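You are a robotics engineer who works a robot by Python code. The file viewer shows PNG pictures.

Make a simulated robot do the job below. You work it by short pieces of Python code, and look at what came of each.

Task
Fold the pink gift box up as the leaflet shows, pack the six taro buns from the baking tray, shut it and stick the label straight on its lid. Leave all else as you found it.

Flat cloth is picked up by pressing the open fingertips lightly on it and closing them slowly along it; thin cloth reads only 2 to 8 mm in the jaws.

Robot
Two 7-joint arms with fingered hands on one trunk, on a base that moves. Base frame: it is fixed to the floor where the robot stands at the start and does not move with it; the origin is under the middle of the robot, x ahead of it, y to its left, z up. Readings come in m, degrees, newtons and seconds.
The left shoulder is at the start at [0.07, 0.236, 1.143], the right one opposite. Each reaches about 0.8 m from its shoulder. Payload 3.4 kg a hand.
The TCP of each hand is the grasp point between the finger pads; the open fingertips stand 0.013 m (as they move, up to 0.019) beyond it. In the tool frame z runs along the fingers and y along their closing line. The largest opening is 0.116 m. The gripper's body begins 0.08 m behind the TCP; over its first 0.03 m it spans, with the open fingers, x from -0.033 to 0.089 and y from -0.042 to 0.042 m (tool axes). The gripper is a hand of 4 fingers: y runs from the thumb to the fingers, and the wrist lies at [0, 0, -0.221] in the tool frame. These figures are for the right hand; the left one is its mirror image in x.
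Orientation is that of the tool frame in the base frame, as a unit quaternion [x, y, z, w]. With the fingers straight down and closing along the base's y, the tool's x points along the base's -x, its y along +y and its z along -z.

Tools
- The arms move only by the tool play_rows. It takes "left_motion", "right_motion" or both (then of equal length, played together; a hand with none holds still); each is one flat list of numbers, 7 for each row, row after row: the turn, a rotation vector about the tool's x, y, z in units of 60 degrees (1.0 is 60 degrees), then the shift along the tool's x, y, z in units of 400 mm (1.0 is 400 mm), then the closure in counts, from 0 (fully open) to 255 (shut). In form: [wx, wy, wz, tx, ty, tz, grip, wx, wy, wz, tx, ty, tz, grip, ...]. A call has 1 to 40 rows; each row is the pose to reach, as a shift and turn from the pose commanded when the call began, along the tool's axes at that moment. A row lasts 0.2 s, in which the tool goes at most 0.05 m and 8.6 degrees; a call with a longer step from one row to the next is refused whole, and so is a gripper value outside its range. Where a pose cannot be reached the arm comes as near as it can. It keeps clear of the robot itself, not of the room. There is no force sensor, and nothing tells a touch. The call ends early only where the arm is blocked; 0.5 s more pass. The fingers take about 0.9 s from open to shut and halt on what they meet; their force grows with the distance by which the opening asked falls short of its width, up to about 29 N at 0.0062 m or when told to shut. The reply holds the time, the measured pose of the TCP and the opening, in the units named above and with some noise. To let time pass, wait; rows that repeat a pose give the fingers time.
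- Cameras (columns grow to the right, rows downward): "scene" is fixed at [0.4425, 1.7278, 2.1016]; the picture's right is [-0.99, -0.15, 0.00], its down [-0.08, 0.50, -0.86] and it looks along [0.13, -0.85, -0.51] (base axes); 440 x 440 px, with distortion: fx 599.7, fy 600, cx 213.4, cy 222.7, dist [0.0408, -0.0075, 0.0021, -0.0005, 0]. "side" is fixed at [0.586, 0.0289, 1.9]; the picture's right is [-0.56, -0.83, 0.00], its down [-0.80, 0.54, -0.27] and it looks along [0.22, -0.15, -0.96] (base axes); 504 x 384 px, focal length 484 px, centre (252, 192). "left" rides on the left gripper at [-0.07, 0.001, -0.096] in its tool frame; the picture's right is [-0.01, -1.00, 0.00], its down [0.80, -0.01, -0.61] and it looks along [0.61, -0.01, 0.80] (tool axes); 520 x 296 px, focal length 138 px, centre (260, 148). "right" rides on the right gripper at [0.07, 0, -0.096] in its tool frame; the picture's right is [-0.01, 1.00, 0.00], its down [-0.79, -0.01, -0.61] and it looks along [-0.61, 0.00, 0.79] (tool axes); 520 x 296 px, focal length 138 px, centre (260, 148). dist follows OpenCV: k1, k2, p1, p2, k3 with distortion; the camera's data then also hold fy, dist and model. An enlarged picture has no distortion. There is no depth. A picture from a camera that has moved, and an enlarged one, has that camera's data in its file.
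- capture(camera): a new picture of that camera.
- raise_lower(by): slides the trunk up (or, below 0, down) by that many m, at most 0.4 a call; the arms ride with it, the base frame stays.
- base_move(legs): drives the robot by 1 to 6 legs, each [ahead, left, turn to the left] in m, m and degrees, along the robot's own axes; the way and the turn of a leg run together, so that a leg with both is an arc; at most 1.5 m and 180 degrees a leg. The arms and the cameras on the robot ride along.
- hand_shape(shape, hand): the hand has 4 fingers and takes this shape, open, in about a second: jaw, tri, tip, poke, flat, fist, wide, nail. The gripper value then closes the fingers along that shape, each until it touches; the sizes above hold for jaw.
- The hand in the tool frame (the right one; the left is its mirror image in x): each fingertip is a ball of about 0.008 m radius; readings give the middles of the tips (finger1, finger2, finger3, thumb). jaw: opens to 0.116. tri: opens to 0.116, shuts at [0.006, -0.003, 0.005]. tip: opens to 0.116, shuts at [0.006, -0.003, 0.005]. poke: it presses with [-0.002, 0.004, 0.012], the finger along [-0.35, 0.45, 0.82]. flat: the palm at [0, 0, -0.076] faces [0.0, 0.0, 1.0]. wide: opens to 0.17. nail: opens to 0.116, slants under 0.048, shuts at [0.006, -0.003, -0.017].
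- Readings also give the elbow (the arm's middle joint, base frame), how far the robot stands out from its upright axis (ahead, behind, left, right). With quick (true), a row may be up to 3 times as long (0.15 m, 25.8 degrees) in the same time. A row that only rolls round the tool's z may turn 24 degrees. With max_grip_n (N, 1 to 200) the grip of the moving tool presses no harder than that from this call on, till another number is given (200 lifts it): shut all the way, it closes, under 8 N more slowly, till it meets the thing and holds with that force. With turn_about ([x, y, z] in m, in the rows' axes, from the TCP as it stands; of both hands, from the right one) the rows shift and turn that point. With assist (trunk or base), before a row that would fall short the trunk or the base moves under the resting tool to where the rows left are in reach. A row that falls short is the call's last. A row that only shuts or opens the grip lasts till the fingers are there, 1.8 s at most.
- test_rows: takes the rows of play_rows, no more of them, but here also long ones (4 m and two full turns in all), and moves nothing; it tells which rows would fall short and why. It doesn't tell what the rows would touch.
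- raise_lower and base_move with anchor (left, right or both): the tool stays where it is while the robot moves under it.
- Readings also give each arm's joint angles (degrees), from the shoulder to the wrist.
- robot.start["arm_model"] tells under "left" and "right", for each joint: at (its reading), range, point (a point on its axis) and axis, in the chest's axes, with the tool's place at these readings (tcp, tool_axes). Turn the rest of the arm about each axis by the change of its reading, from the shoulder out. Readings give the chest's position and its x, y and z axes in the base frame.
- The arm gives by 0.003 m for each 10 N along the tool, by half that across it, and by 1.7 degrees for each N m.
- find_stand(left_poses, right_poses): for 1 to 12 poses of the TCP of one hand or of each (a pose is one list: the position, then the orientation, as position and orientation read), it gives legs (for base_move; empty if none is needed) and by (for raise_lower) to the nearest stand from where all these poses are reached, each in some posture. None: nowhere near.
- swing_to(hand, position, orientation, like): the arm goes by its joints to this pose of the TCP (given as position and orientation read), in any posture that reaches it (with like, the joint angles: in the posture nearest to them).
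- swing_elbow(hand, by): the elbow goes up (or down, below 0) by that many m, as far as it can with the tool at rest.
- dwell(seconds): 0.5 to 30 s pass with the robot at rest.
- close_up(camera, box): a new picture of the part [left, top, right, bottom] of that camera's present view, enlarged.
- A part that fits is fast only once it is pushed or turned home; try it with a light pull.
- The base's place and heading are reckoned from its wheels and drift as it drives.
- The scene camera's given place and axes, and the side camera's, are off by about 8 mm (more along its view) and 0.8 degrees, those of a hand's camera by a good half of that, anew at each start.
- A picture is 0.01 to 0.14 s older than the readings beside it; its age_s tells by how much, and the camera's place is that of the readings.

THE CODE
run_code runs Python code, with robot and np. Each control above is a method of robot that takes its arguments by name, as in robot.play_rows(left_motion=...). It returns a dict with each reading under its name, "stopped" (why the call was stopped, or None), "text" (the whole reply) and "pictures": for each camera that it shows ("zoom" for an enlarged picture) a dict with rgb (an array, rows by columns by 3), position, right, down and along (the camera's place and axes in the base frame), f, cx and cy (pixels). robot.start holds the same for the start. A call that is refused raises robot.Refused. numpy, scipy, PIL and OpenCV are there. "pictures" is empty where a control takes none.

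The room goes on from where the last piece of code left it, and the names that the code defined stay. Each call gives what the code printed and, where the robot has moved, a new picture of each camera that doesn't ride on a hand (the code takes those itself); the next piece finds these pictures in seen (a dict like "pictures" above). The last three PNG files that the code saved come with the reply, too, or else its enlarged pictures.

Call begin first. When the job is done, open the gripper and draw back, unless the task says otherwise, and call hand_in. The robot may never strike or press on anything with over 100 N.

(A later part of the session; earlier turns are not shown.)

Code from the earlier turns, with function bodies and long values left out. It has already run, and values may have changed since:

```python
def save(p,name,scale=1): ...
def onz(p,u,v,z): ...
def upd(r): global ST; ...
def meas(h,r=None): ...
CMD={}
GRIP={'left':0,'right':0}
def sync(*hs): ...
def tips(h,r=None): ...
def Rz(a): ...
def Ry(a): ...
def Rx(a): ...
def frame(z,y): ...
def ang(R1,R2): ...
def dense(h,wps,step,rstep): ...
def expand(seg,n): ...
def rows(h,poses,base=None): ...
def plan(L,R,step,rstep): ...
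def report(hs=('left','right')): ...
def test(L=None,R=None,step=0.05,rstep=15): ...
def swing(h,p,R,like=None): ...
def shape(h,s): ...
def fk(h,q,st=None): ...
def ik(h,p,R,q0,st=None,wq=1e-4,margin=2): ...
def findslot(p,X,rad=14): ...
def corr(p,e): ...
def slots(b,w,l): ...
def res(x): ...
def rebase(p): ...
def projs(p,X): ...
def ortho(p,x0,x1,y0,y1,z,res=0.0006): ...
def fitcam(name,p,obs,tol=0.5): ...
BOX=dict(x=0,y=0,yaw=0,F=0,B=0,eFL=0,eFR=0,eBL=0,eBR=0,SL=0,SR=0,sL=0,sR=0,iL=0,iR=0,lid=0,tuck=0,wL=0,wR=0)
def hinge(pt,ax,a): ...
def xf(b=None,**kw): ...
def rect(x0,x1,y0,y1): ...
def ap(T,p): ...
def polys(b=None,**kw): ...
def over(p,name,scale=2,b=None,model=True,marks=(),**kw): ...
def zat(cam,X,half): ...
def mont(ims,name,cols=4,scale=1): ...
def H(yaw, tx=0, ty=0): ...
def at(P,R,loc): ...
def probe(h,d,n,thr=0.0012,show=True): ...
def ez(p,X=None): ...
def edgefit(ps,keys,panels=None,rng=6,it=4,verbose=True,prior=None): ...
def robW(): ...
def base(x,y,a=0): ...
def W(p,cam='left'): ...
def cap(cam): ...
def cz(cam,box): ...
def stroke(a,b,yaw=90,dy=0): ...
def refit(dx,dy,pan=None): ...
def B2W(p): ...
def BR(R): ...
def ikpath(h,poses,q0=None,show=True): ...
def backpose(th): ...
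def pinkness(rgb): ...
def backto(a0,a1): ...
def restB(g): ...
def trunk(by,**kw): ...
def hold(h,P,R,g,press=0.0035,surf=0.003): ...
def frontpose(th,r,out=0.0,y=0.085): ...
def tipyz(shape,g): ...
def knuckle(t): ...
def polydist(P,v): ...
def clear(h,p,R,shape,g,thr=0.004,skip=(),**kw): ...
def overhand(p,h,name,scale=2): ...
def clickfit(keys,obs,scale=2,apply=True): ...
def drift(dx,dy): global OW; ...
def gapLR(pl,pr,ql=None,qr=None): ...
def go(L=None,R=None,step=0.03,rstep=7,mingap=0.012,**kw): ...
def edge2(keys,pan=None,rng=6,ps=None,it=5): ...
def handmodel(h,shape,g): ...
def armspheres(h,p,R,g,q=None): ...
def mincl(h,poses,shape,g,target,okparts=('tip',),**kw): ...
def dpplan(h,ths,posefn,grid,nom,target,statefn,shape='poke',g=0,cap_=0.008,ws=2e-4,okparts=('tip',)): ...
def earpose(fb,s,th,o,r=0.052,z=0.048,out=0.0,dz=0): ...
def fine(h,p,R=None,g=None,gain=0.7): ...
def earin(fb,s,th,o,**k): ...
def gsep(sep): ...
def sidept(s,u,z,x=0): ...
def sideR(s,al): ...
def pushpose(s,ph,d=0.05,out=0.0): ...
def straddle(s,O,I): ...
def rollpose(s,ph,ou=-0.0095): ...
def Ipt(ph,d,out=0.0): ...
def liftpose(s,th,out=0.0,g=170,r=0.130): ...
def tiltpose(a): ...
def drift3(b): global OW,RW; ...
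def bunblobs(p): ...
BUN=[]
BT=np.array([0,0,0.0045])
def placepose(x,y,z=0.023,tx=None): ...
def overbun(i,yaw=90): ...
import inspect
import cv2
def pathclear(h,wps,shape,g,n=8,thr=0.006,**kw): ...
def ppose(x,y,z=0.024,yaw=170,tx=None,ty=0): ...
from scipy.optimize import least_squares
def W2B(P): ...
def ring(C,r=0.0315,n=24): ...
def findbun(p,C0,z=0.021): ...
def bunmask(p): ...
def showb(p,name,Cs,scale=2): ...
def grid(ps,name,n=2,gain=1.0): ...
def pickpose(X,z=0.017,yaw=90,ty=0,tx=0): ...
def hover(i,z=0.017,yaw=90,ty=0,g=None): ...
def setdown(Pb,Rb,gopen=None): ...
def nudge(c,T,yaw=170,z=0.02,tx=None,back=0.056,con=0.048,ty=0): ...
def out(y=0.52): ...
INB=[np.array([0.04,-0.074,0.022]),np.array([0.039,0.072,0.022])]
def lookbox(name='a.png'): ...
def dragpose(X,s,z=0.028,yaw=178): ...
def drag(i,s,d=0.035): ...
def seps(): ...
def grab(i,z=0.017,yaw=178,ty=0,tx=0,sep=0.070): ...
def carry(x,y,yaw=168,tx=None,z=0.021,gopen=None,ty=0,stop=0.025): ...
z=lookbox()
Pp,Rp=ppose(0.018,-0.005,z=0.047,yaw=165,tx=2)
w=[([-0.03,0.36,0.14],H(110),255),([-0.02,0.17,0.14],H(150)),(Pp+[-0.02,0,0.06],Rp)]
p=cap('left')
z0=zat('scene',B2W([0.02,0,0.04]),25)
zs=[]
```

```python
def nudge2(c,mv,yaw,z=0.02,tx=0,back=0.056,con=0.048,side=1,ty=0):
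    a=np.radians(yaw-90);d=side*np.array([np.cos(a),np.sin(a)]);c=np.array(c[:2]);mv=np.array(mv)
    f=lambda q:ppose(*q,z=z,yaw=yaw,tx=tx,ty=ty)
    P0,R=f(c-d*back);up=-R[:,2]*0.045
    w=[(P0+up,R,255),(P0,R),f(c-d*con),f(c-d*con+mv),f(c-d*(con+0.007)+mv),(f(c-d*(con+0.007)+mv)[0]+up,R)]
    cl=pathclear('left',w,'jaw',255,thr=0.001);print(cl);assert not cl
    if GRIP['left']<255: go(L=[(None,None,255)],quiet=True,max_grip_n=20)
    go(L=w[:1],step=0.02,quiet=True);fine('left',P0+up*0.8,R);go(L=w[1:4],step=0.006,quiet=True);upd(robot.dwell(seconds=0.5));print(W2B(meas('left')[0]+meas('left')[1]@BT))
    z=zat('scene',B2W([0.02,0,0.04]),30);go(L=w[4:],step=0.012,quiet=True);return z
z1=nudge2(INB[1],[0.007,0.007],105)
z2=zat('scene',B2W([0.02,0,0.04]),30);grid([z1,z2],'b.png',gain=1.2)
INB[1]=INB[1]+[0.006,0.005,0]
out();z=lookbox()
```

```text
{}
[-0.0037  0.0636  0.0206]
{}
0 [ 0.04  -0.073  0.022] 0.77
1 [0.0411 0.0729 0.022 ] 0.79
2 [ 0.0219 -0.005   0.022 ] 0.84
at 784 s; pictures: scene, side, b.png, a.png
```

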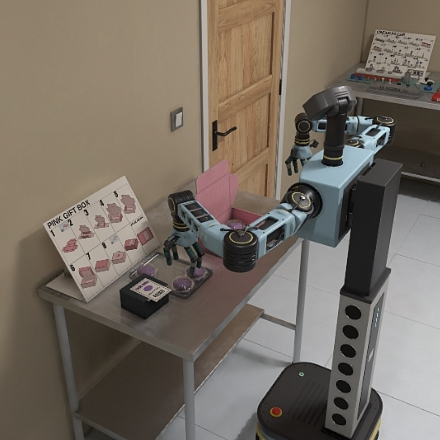

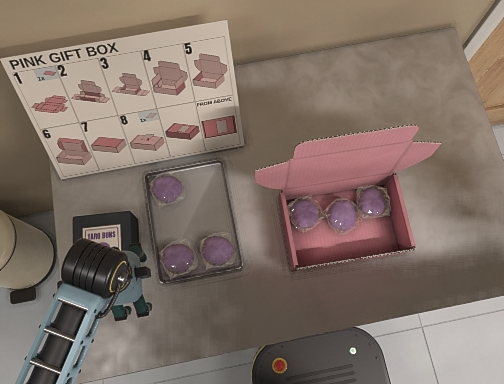

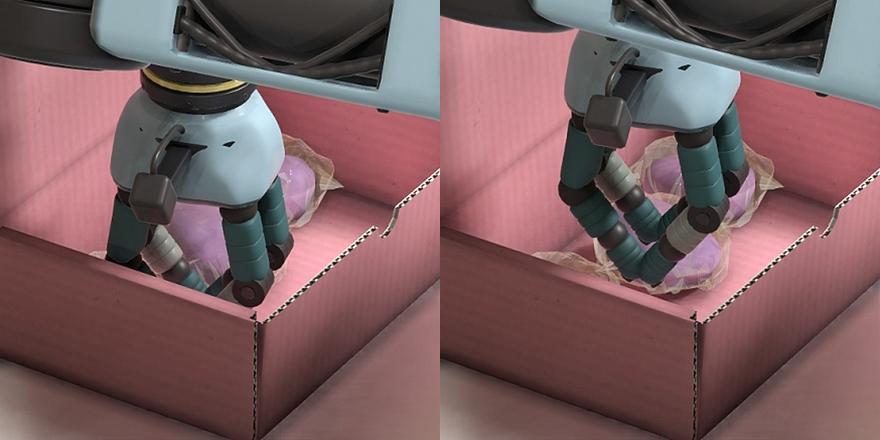

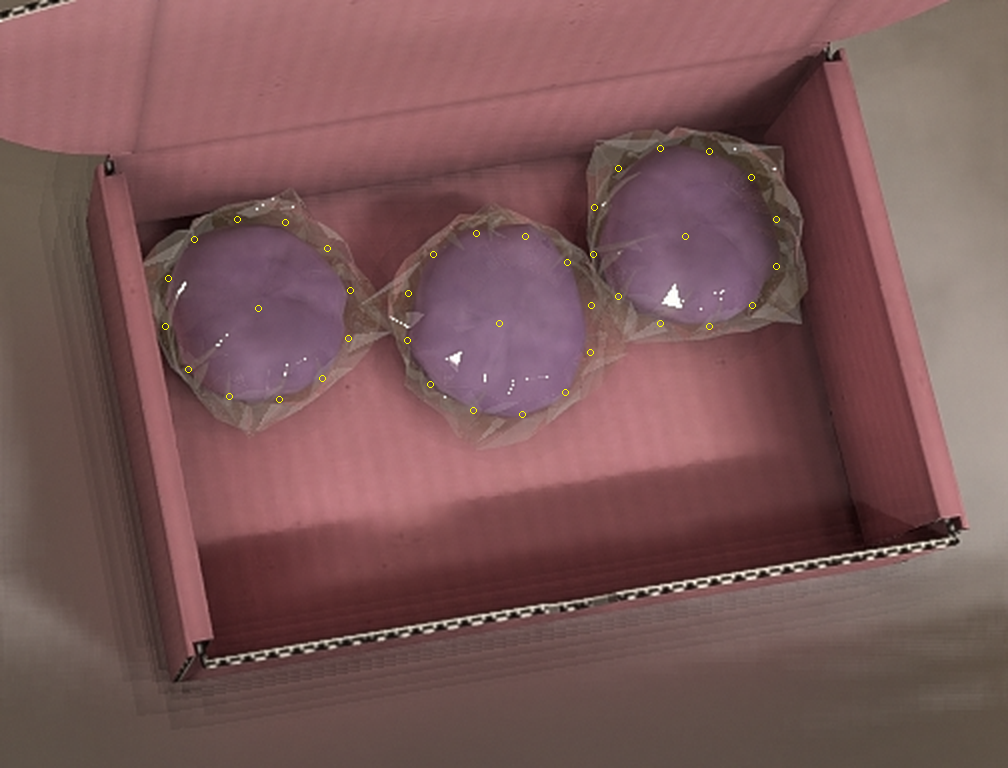

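```python
over(z,'a.png')
```

```text
at 784 s; pictures: a.png
```

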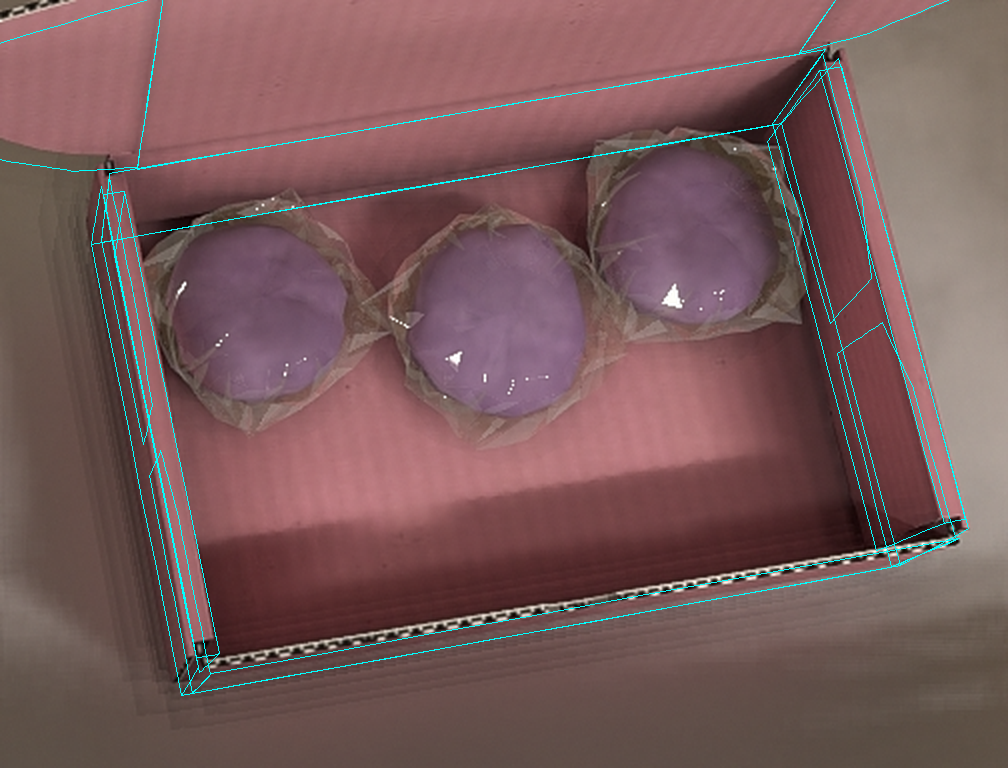

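```python
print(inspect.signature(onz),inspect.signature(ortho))
ref=np.array([[110,186],[829,57],[213,667],[962,527]])/2;now=np.array([[108,167],[831,55],[203,650],[953,527]])/2
LOC=np.array([W2B(onz(z,u,0.072)) for u in ref]);print(LOC)
def fitcorners(p,us,idx=(0,1,2,3)):
    Wp=np.array([onz(p,u,0.072) for u in us]);L=LOC[list(idx)]
    f=lambda x:((L@Rz(x[2]).T+[x[0],x[1],0])-Wp)[:,:2].ravel()
    s=least_squares(f,[BOX['x'],BOX['y'],BOX['yaw']]);print('box',s.x.round(4),'res mm',(s.fun*1000).round(1));BOX.update(x=s.x[0],y=s.x[1],yaw=s.x[2])
Wb=[B2W(c) for c in INB];fitcorners(z,now);INB=[W2B(c) for c in Wb];print(INB)
def patch(p,loc,half,res=0.0005):
    t=np.arange(-half,half+1e-9,res);A,B_=np.meshgrid(t,t,indexing='ij');P=np.c_[loc[0]+A.ravel(),loc[1]+B_.ravel(),np.full(A.size,0.072)]@Rz(BOX['yaw']).T+[BOX['x'],BOX['y'],0]
    u=projs(p,P).astype(np.float32);return cv2.remap(cv2.cvtColor(p['rgb'],cv2.COLOR_RGB2GRAY),u[:,0].reshape(A.shape),u[:,1].reshape(A.shape),cv2.INTER_LINEAR)
TPL=[patch(z,l,0.008) for l in LOC]
def trackbox(p,idx=(0,1,2,3),rng=0.016):
    us=[];ok=[]
    for i in idx:
        m=cv2.matchTemplate(patch(p,LOC[i],0.008+rng),TPL[i],cv2.TM_CCOEFF_NORMED);k=np.unravel_index(m.argmax(),m.shape)
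        d=np.array(k)*0.0005-rng;print(i,round(float(m.max()),2),(d*1000).round(1),end=' | ')
        if m.max()>0.7: us.append(projs(p,np.array([B2W(LOC[i]+[d[0],d[1],0])]))[0]);ok.append(i)
    if len(ok)>=2: fitcorners(p,us,ok)
trackbox(z);over(z,'a.png')
```

```text
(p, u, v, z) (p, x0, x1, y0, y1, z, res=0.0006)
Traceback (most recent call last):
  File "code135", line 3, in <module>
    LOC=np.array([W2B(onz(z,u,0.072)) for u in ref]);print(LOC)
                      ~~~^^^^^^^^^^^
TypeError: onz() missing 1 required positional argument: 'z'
at 784 s; pictures: none, as the robot has not moved
```

```python
LOC=np.array([W2B(onz(z,*u,0.072)) for u in ref]);print(LOC)
def fitcorners(p,us,idx=(0,1,2,3)):
    Wp=np.array([onz(p,*u,0.072) for u in us]);L=LOC[list(idx)]
    f=lambda x:((L@Rz(x[2]).T+[x[0],x[1],0])-Wp)[:,:2].ravel()
    s=least_squares(f,[BOX['x'],BOX['y'],BOX['yaw']]);print('box',s.x.round(4),'res mm',(s.fun*1000).round(1));BOX.update(x=s.x[0],y=s.x[1],yaw=s.x[2])
Wb=[B2W(c) for c in INB];fitcorners(z,now);INB=[W2B(c) for c in Wb];print(INB)
def patch(p,loc,half,res=0.0005):
    t=np.arange(-half,half+1e-9,res);A,B_=np.meshgrid(t,t,indexing='ij');P=np.c_[loc[0]+A.ravel(),loc[1]+B_.ravel(),np.full(A.size,0.072)]@Rz(BOX['yaw']).T+[BOX['x'],BOX['y'],0]
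    u=projs(p,P).astype(np.float32);return cv2.remap(cv2.cvtColor(p['rgb'],cv2.COLOR_RGB2GRAY),u[:,0].reshape(A.shape),u[:,1].reshape(A.shape),cv2.INTER_LINEAR)
TPL=[patch(z,l,0.008) for l in LOC]
def trackbox(p,idx=(0,1,2,3),rng=0.016):
    us=[];ok=[]
    for i in idx:
        m=cv2.matchTemplate(patch(p,LOC[i],0.008+rng),TPL[i],cv2.TM_CCOEFF_NORMED);k=np.unravel_index(m.argmax(),m.shape)
        d=np.array(k)*0.0005-rng;print(i,round(float(m.max()),2),(d*1000).round(1),end=' | ')
        if m.max()>0.7: us.append(projs(p,np.array([B2W(LOC[i]+[d[0],d[1],0])]))[0]);ok.append(i)
    if len(ok)>=2: fitcorners(p,us,ok)
trackbox(z);over(z,'a.png')
```

```text
[[ 0.0778  0.1187  0.072 ]
 [ 0.0792 -0.1189  0.072 ]
 [-0.0785  0.1171  0.072 ]
 [-0.0771 -0.12    0.072 ]]
box [ 0.0065  0.0984 -2.2125] res mm [-0.5 -0.3  0.1 -0.1  0.2  0.6  0.2 -0.2]
[array([ 0.0383, -0.073 ,  0.022 ]), array([0.0362, 0.0729, 0.022 ]), array([ 0.0188, -0.0054,  0.022 ])]
0 1.0 [0. 0.] | 1 1.0 [0. 0.] | 2 1.0 [0. 0.] | 3 1.0 [0. 0.] | box [ 0.0065  0.0984 -2.2128] res mm [ 0.  0.  0. -0. -0.  0. -0. -0.]
at 784 s; pictures: a.png
```

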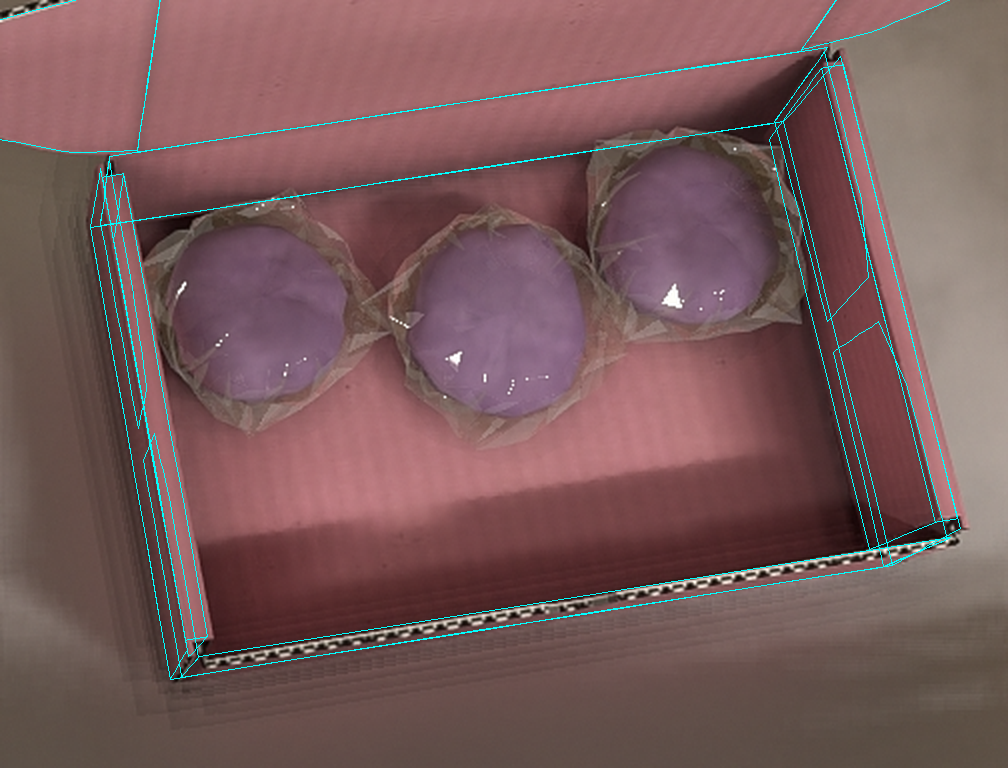

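```python
def toBox(P,R,g=255):
    w=[([-0.03,0.36,0.14],H(100),g),([-0.02,0.17,0.14],R),(np.r_[min(P[0],0.0),P[1],0.12],R)]
    cl=pathclear('left',w,'jaw',g);assert not cl,cl
    go(L=w,quiet=True,max_grip_n=20,step=0.04)
P_,R_=ppose(-0.035,-0.008,z=0.02,yaw=94,tx=-8)
toBox(P_,R_)
z1=nudge2(INB[2]+[0,0.002,0],[0.017,0.003],94,tx=-8,back=0.054,z=0.02)
z2=zat('scene',B2W([0.02,0,0.04]),30);grid([z1,z2],'b.png',gain=1.2)
INB[2]=INB[2]+[0.017,0.004,0]
def lookbox(name='a.png'):
    z=zat('side',B2W([0,0,0.03]),60);trackbox(z)
    for i,c in enumerate(INB): C,s=findbun(z,B2W(c),0.022);INB[i]=W2B(C);print(i,INB[i],round(s,2))
    showb(z,name,[B2W(c) for c in INB]);return z
out();z=lookbox()
```

```text
{}
[-0.0142 -0.0056  0.0208]
{}
0 0.96 [0. 0.] | 1 0.99 [0. 0.] | 2 0.96 [0. 0.] | 3 0.98 [0. 0.] | box [ 0.0064  0.0984 -2.2132] res mm [ 0.  0.  0. -0. -0.  0. -0. -0.]
0 [ 0.0393 -0.073   0.022 ] 0.77
1 [0.0352 0.0739 0.022 ] 0.8
2 [ 0.0359 -0.0034  0.022 ] 0.83
at 798 s; pictures: scene, side, b.png, a.png
```

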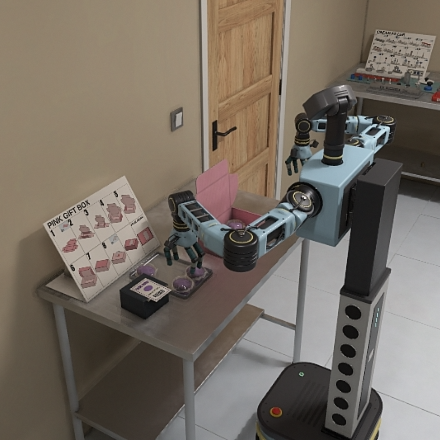

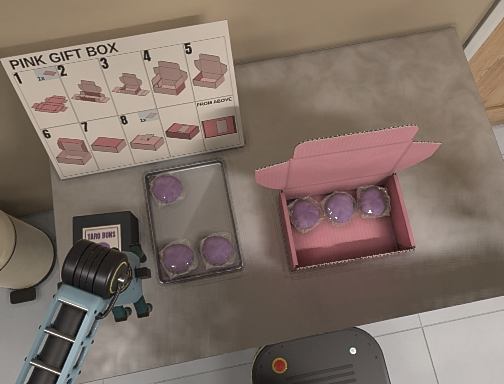

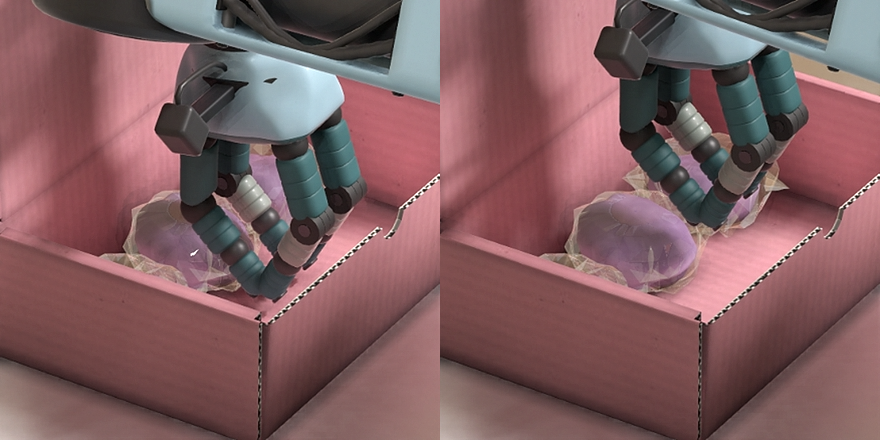

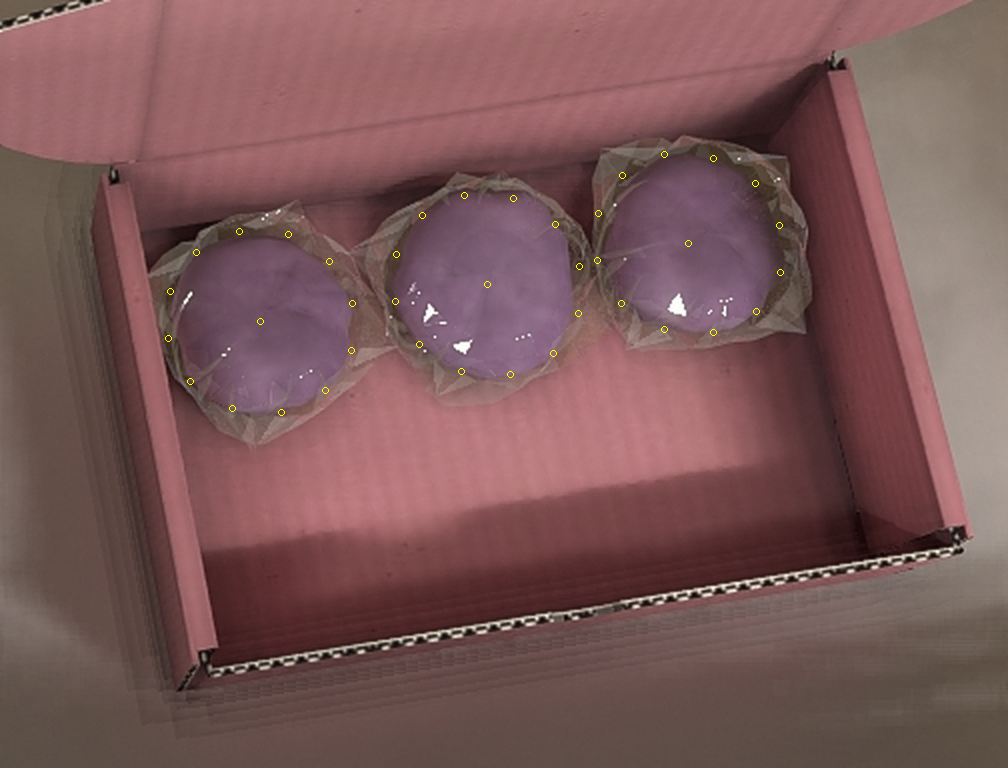

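```python
def dragbun(i,s):
    P,R,g=dragpose(BUN[i],s)
    c=CMD['left'][0]
    go(L=[([(c[0]+P[0])/2,(c[1]+P[1])/2,0.15],H(135),g),(P+[0,0,0.08],R)],quiet=True,max_grip_n=20);fine('left',P+[0,0,0.035],R)
    p=cap('left');C,sc=findbun(p,BUN[i],0.02);print('seen',C,sc,BUN[i]);showb(p,'c.png',[BUN[i]])
    assert np.linalg.norm(C-BUN[i])<0.008
    z1,z2=drag(i,s,0.04);grid([z1,z2],'a.png',gain=1.3)
    p=cap('left');C,sc=findbun(p,BUN[i],0.02);print(C,sc,BUN[i]);showb(p,'b.png',[C]);return C
C=dragbun(1,1)
```

```text
seen [0.1553 0.4572 0.02  ] 0.8021413276231263 [0.1583 0.4542 0.02  ]
[[0.1356 0.4099 0.0165]
 [0.1743 0.4084 0.0159]
 [0.1767 0.4979 0.0262]
 [0.1393 0.5001 0.0274]]
[0.1543 0.4172 0.02  ] 0.8181026979982594 [0.1583 0.4142 0.02  ]
at 807 s; pictures: scene, side, c.png, a.png, b.png
```

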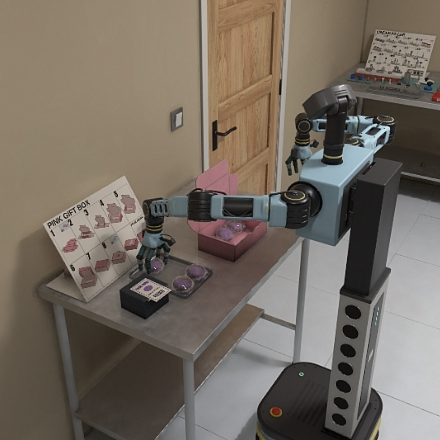

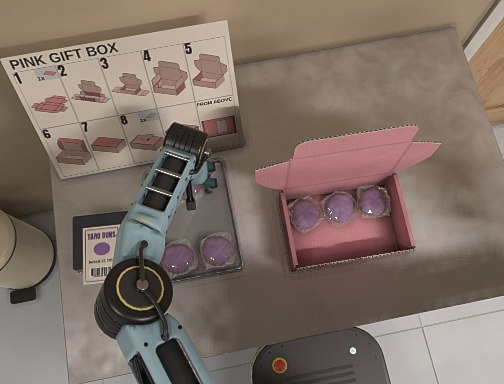

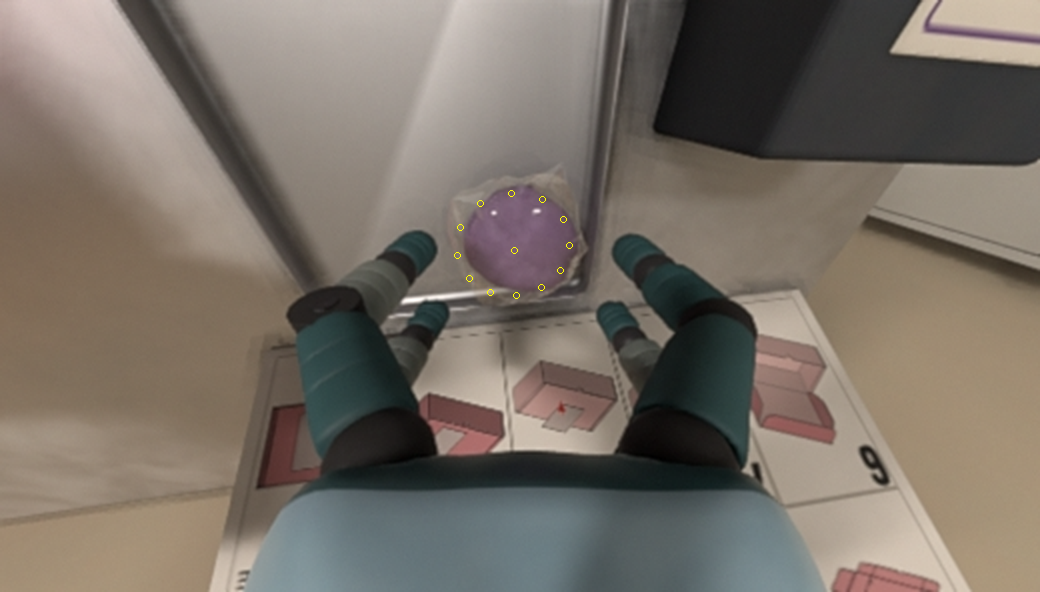

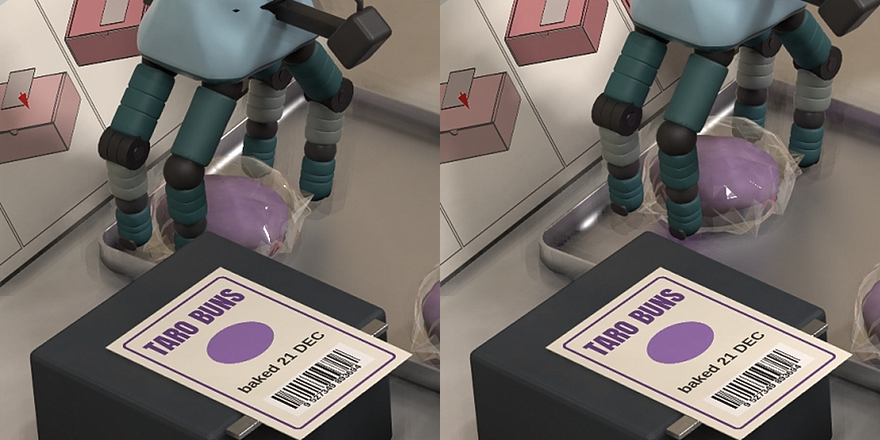

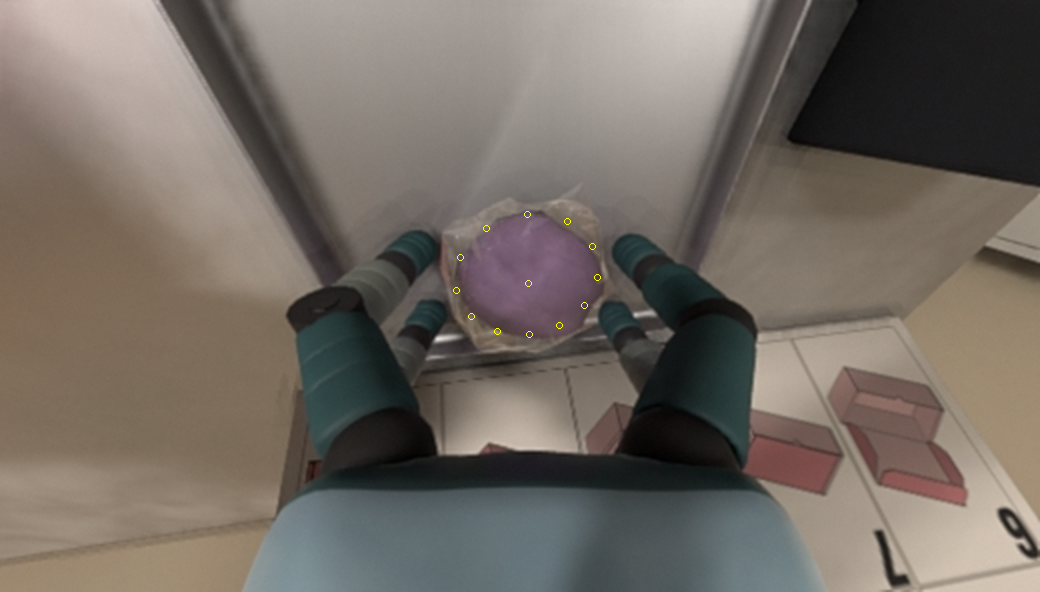

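```python
BUN[1]=np.array([0.1565,0.4175,0.02])
grab(1,0.0165)
```

```text
[[0.1351 0.3733 0.0148]
 [0.173  0.373  0.0145]
 [0.176  0.4646 0.0148]
 [0.1385 0.466  0.0149]]
(0.0754, 0.0743)
(0.0754, 0.0743)
(0.0754, 0.0743)
(0.0754, 0.0743)
at 814 s; pictures: scene, side, a.png, b.png
```

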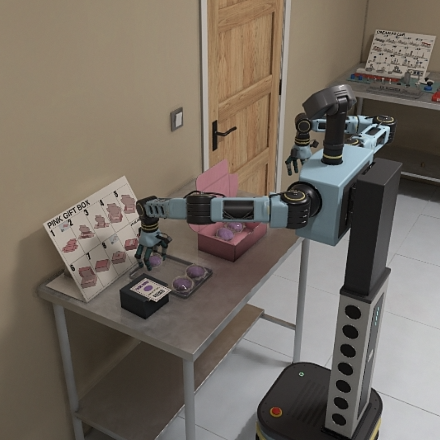

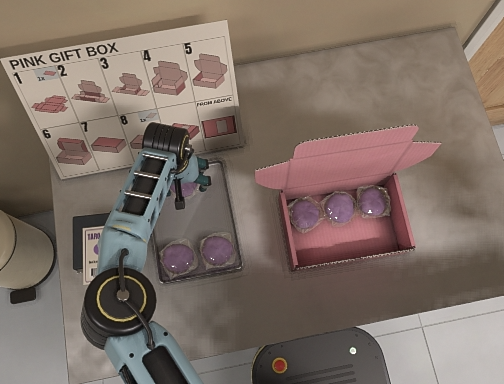

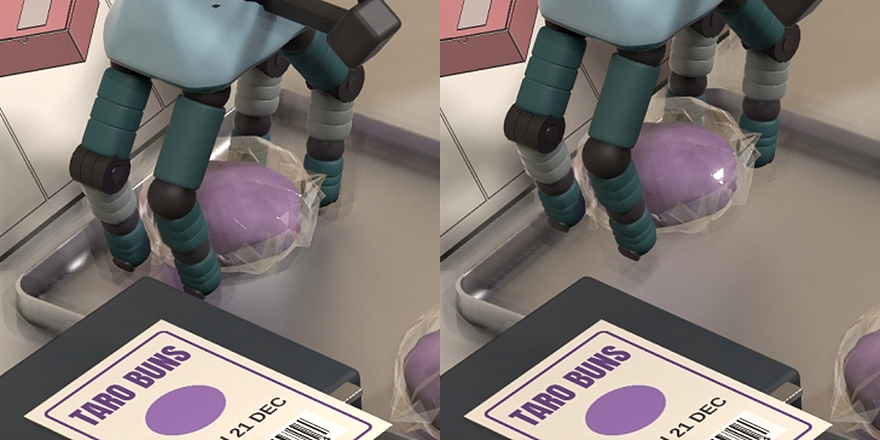

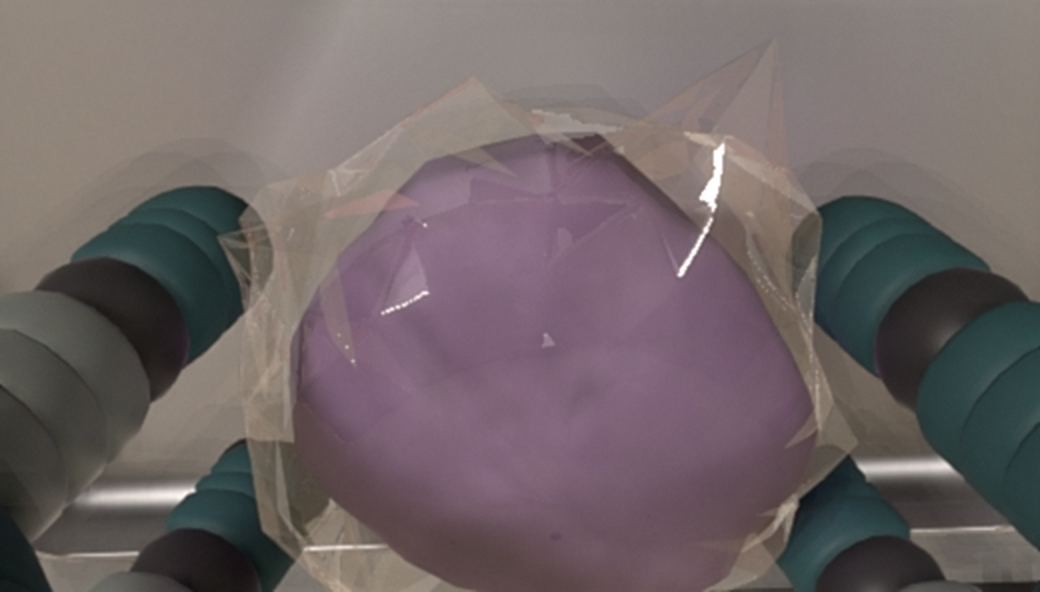

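```python
Pb,Rb=carry(-0.035,-0.038,yaw=175,tx=0,z=0.0175,gopen=gsep(0.089),stop=0.03)
p0=cap('left');z0=zat('scene',B2W([0,0,0.05]),40)
showb(p0,'a.png',[B2W(c) for c in INB]);over(z0,'b.png');over(p0,'c.png')
```

```text
({}, {})
[111. 147. 162. 166. 166. 166.]
left p [-0.0288  0.0602  0.0516] err mm [ 1.2 -1.6 -0.4] rot 0.1 gap 0.0586 q [97.3, -3.3, -116.0, 85.2, -79.9, 64.4, 166.5] elb [-0.09  0.33  0.4 ]
at 827 s; pictures: scene, side, a.png, b.png, c.png
```

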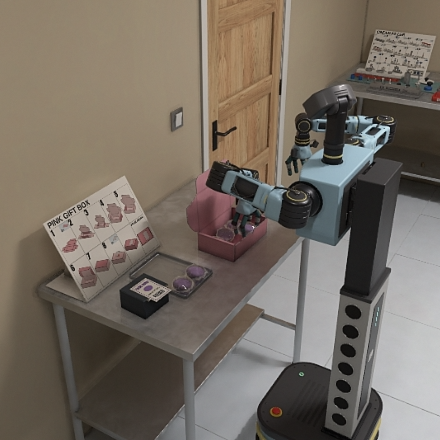

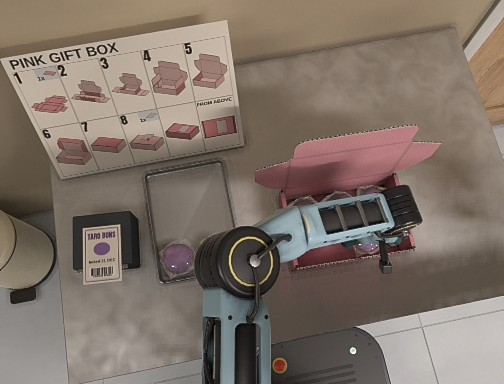

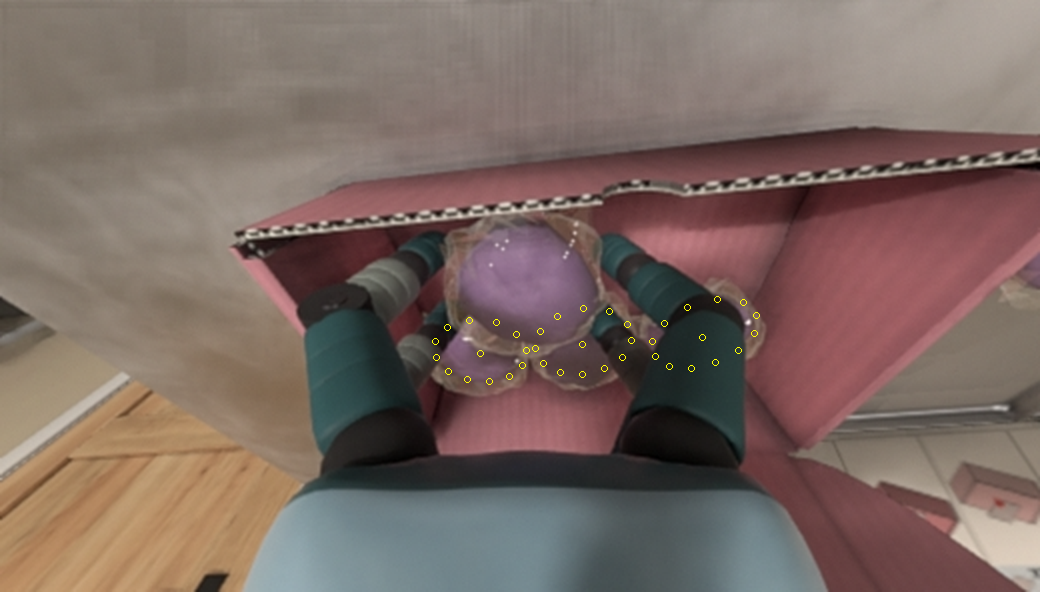

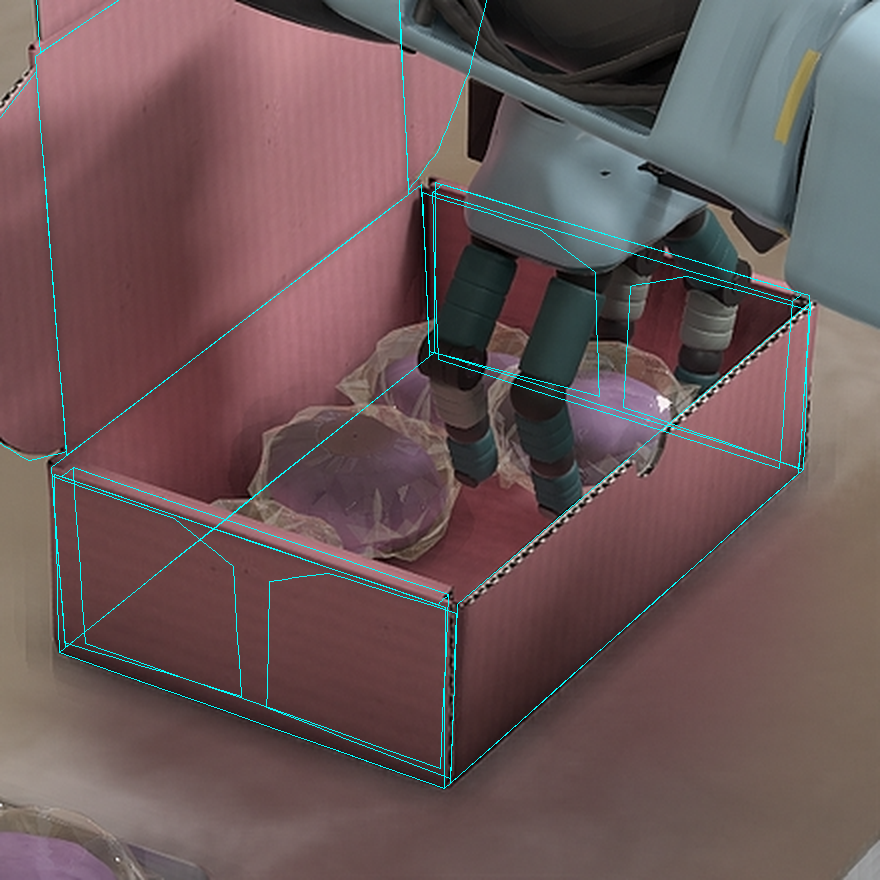

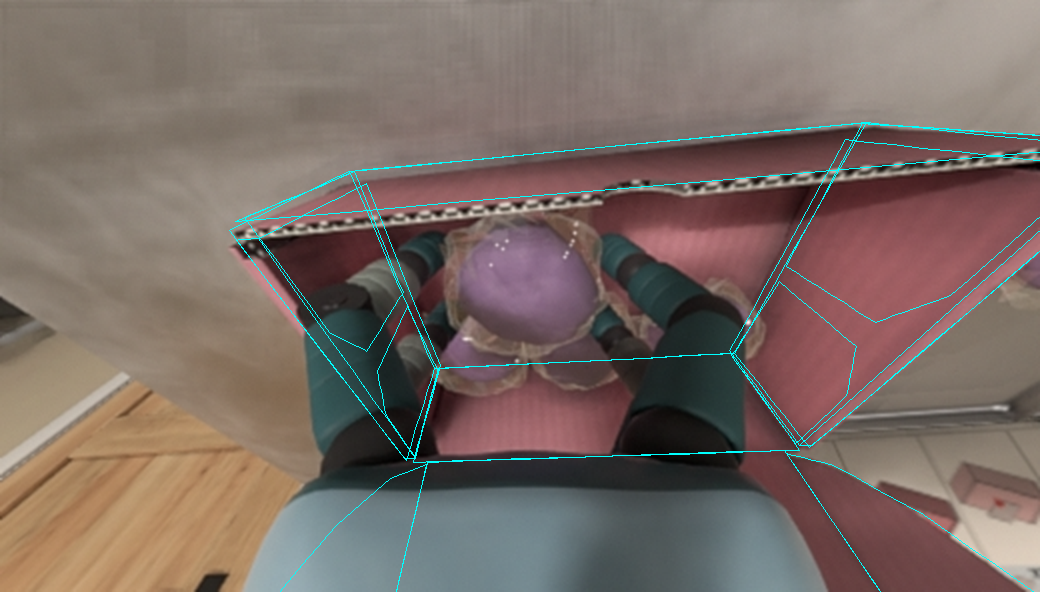

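```python
p1,p2=setdown(Pb,Rb,gsep(0.089))
C,s=findbun(p2,B2W([-0.035,-0.038,0]),0.022);c=W2B(C);print(c,s);showb(p2,'c.png',[C])
assert abs(c[1]+0.038)<0.008
z1=nudge2([-0.036,c[1]],[-0.0005,-0.073-c[1]],177,side=-1,back=0.056,con=0.0465)
z2=zat('scene',B2W([0.0,0,0.04]),35);grid([z1,z2],'b.png',gain=1.2)
INB.append(np.array([-0.036,-0.073,0.022]))
out();z=lookbox()
```

```text
[[-0.0565  0.0188  0.0166]
 [-0.0187  0.0149  0.0158]
 [-0.0067  0.1033  0.0157]
 [-0.0437  0.107   0.0163]]
[-0.0321 -0.0349  0.022 ] 0.5805121743519792
{}
[-0.0352 -0.026   0.0201]
{}
0 0.96 [0. 0.] | 1 0.98 [0. 0.] | 2 0.95 [0. 0.] | 3 0.97 [0. 0.] | box [ 0.0064  0.0984 -2.2136] res mm [ 0.  0.  0. -0. -0.  0. -0. -0.]
0 [ 0.0383 -0.072   0.022 ] 0.77
1 [0.0332 0.0728 0.022 ] 0.8
2 [ 0.0349 -0.0034  0.022 ] 0.82
3 [-0.036 -0.073  0.022] 0.69
at 852 s; pictures: scene, side, c.png, b.png, a.png
```

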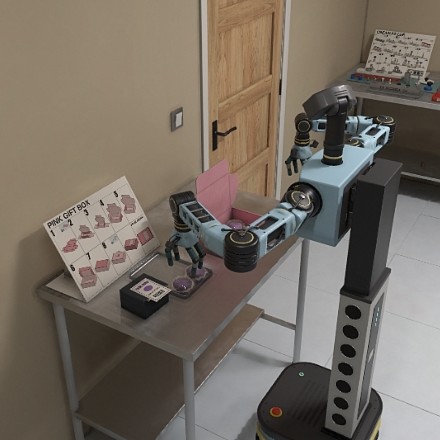

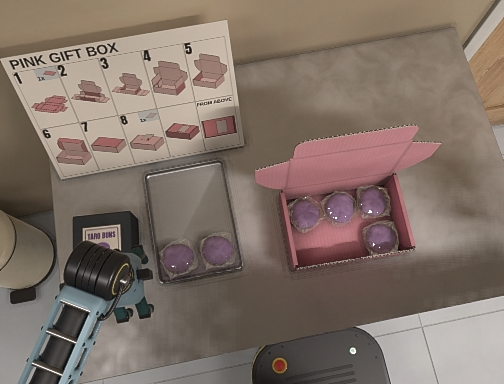

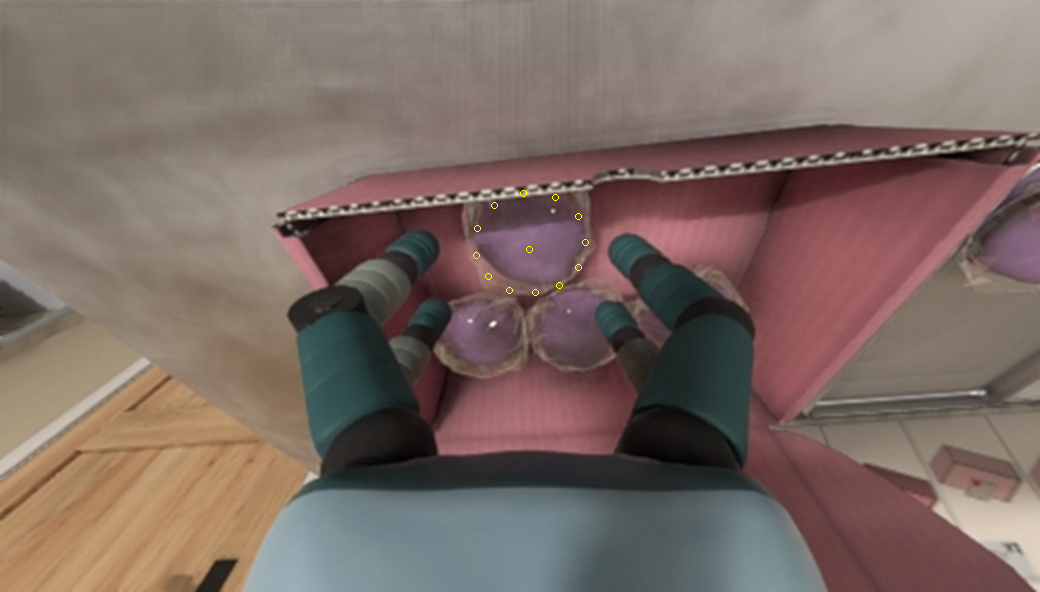

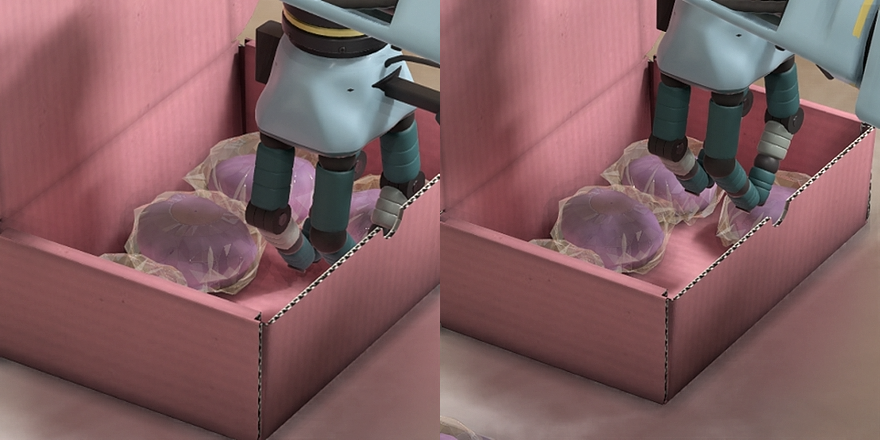

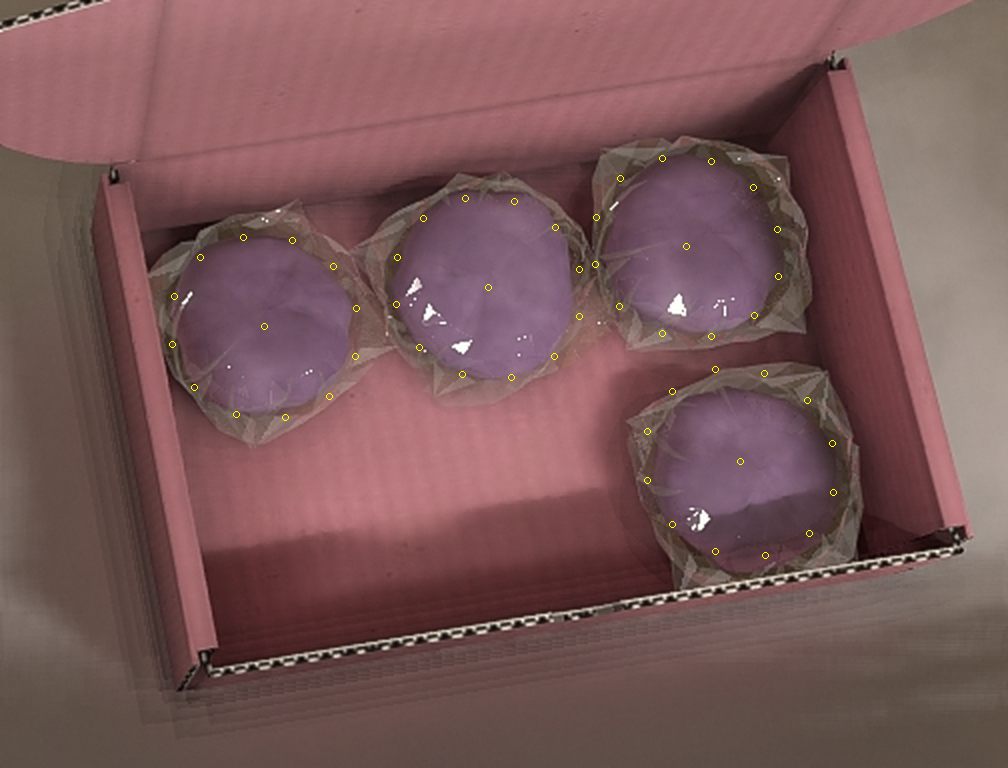

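```python
INB[3]=np.array([-0.042,-0.073,0.022])
def dragx(i,d=0.035):
    R=H(90,-7);g=gsep(0.092);loc=np.array([0,0.046,0.0045]);loc[1]*=-np.sign((R@loc)[0])
    P=at(np.array([BUN[i][0]-0.046,BUN[i][1],0.028]),R,loc)
    go(L=[(P+[0,0,0.10],R,g)],quiet=True,max_grip_n=20);fine('left',P+[0,0,0.035],R)
    p=cap('left');C,sc=findbun(p,BUN[i],0.02);print('seen',C,sc,BUN[i]);showb(p,'c.png',[BUN[i]])
    assert np.linalg.norm(C-BUN[i])<0.008
    go(L=[(P,R)],step=0.008,quiet=True);print(tips('left'));z1=zat('scene',BUN[i],30)
    go(L=[(P+[0.018,0,0],R),(P+[d+0.004,0,-0.003],R)],step=0.006,quiet=True);go(L=[(P+[d-0.001,0,-0.003],R)],step=0.006,quiet=True)
    z2=zat('scene',BUN[i],30);BUN[i]=BUN[i]+[d,0,0];grid([z1,z2],'a.png',gain=1.3)
    p=cap('left');C,sc=findbun(p,BUN[i],0.02);print(C,sc,BUN[i]);showb(p,'b.png',[C]);return C
C=dragx(4)
```

```text
seen [0.0083 0.3515 0.02  ] 0.4340576048509348 [0.0033 0.3695 0.02  ]
Traceback (most recent call last):
  File "code142", line 12, in <module>
    C=dragx(4)
  File "code142", line 7, in dragx
    assert np.linalg.norm(C-BUN[i])<0.008
           ^^^^^^^^^^^^^^^^^^^^^^^^^^^^^^
AssertionError
at 856 s; pictures: scene, side, c.png
```

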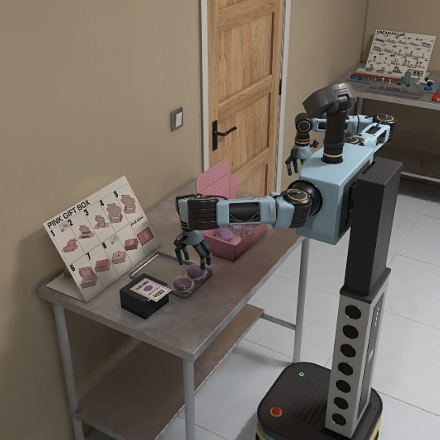

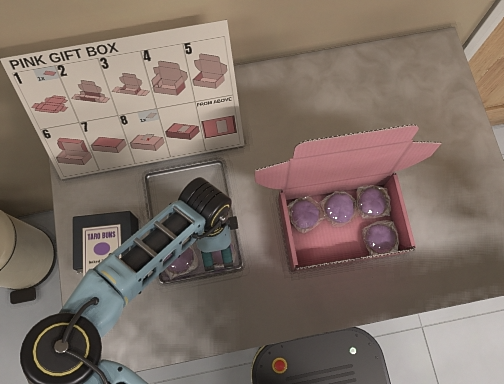

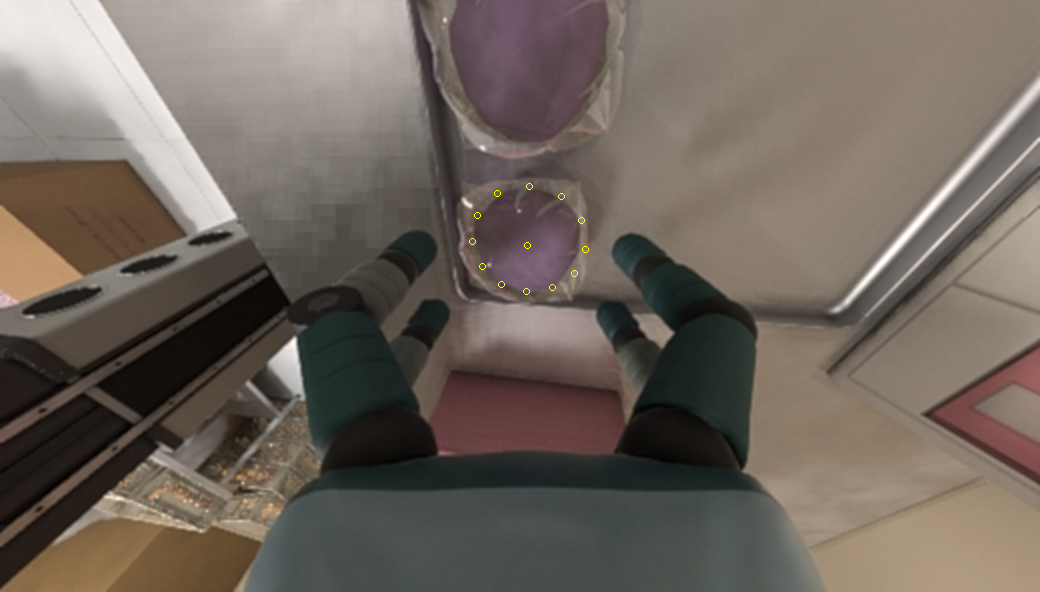

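```python
def dragx(i,d=0.035,hov=True):
    R=H(90,-7);g=gsep(0.092);loc=np.array([0,0.046,0.0045]);loc[1]*=-np.sign((R@loc)[0])
    P=at(np.array([BUN[i][0]-0.046,BUN[i][1],0.028]),R,loc)
    if hov:
        go(L=[(P+[0,0,0.10],R,g)],quiet=True,max_grip_n=20);fine('left',P+[0,0,0.035],R)
        p=cap('left');showb(p,'c.png',[BUN[i]]);return
    go(L=[(P,R)],step=0.008,quiet=True);print(tips('left'));z1=zat('scene',BUN[i],30)
    go(L=[(P+[0.018,0,0],R),(P+[d+0.004,0,-0.003],R)],step=0.006,quiet=True);go(L=[(P+[d-0.001,0,-0.003],R)],step=0.006,quiet=True)
    z2=zat('scene',BUN[i],30);BUN[i]=BUN[i]+[d,0,0];grid([z1,z2],'a.png',gain=1.3)
    p=cap('left');showb(p,'b.png',[BUN[i]])
BUN[4][1]=0.368
dragx(4,hov=False);print(BUN[4],tips('left').mean(0))
```

```text
[[-0.0399  0.3863  0.0277]
 [-0.0402  0.348   0.0285]
 [ 0.049   0.3487  0.016 ]
 [ 0.05    0.386   0.0171]]
[0.0383 0.368  0.02  ] [0.038  0.368  0.0194]
at 860 s; pictures: scene, side, a.png, b.png
```

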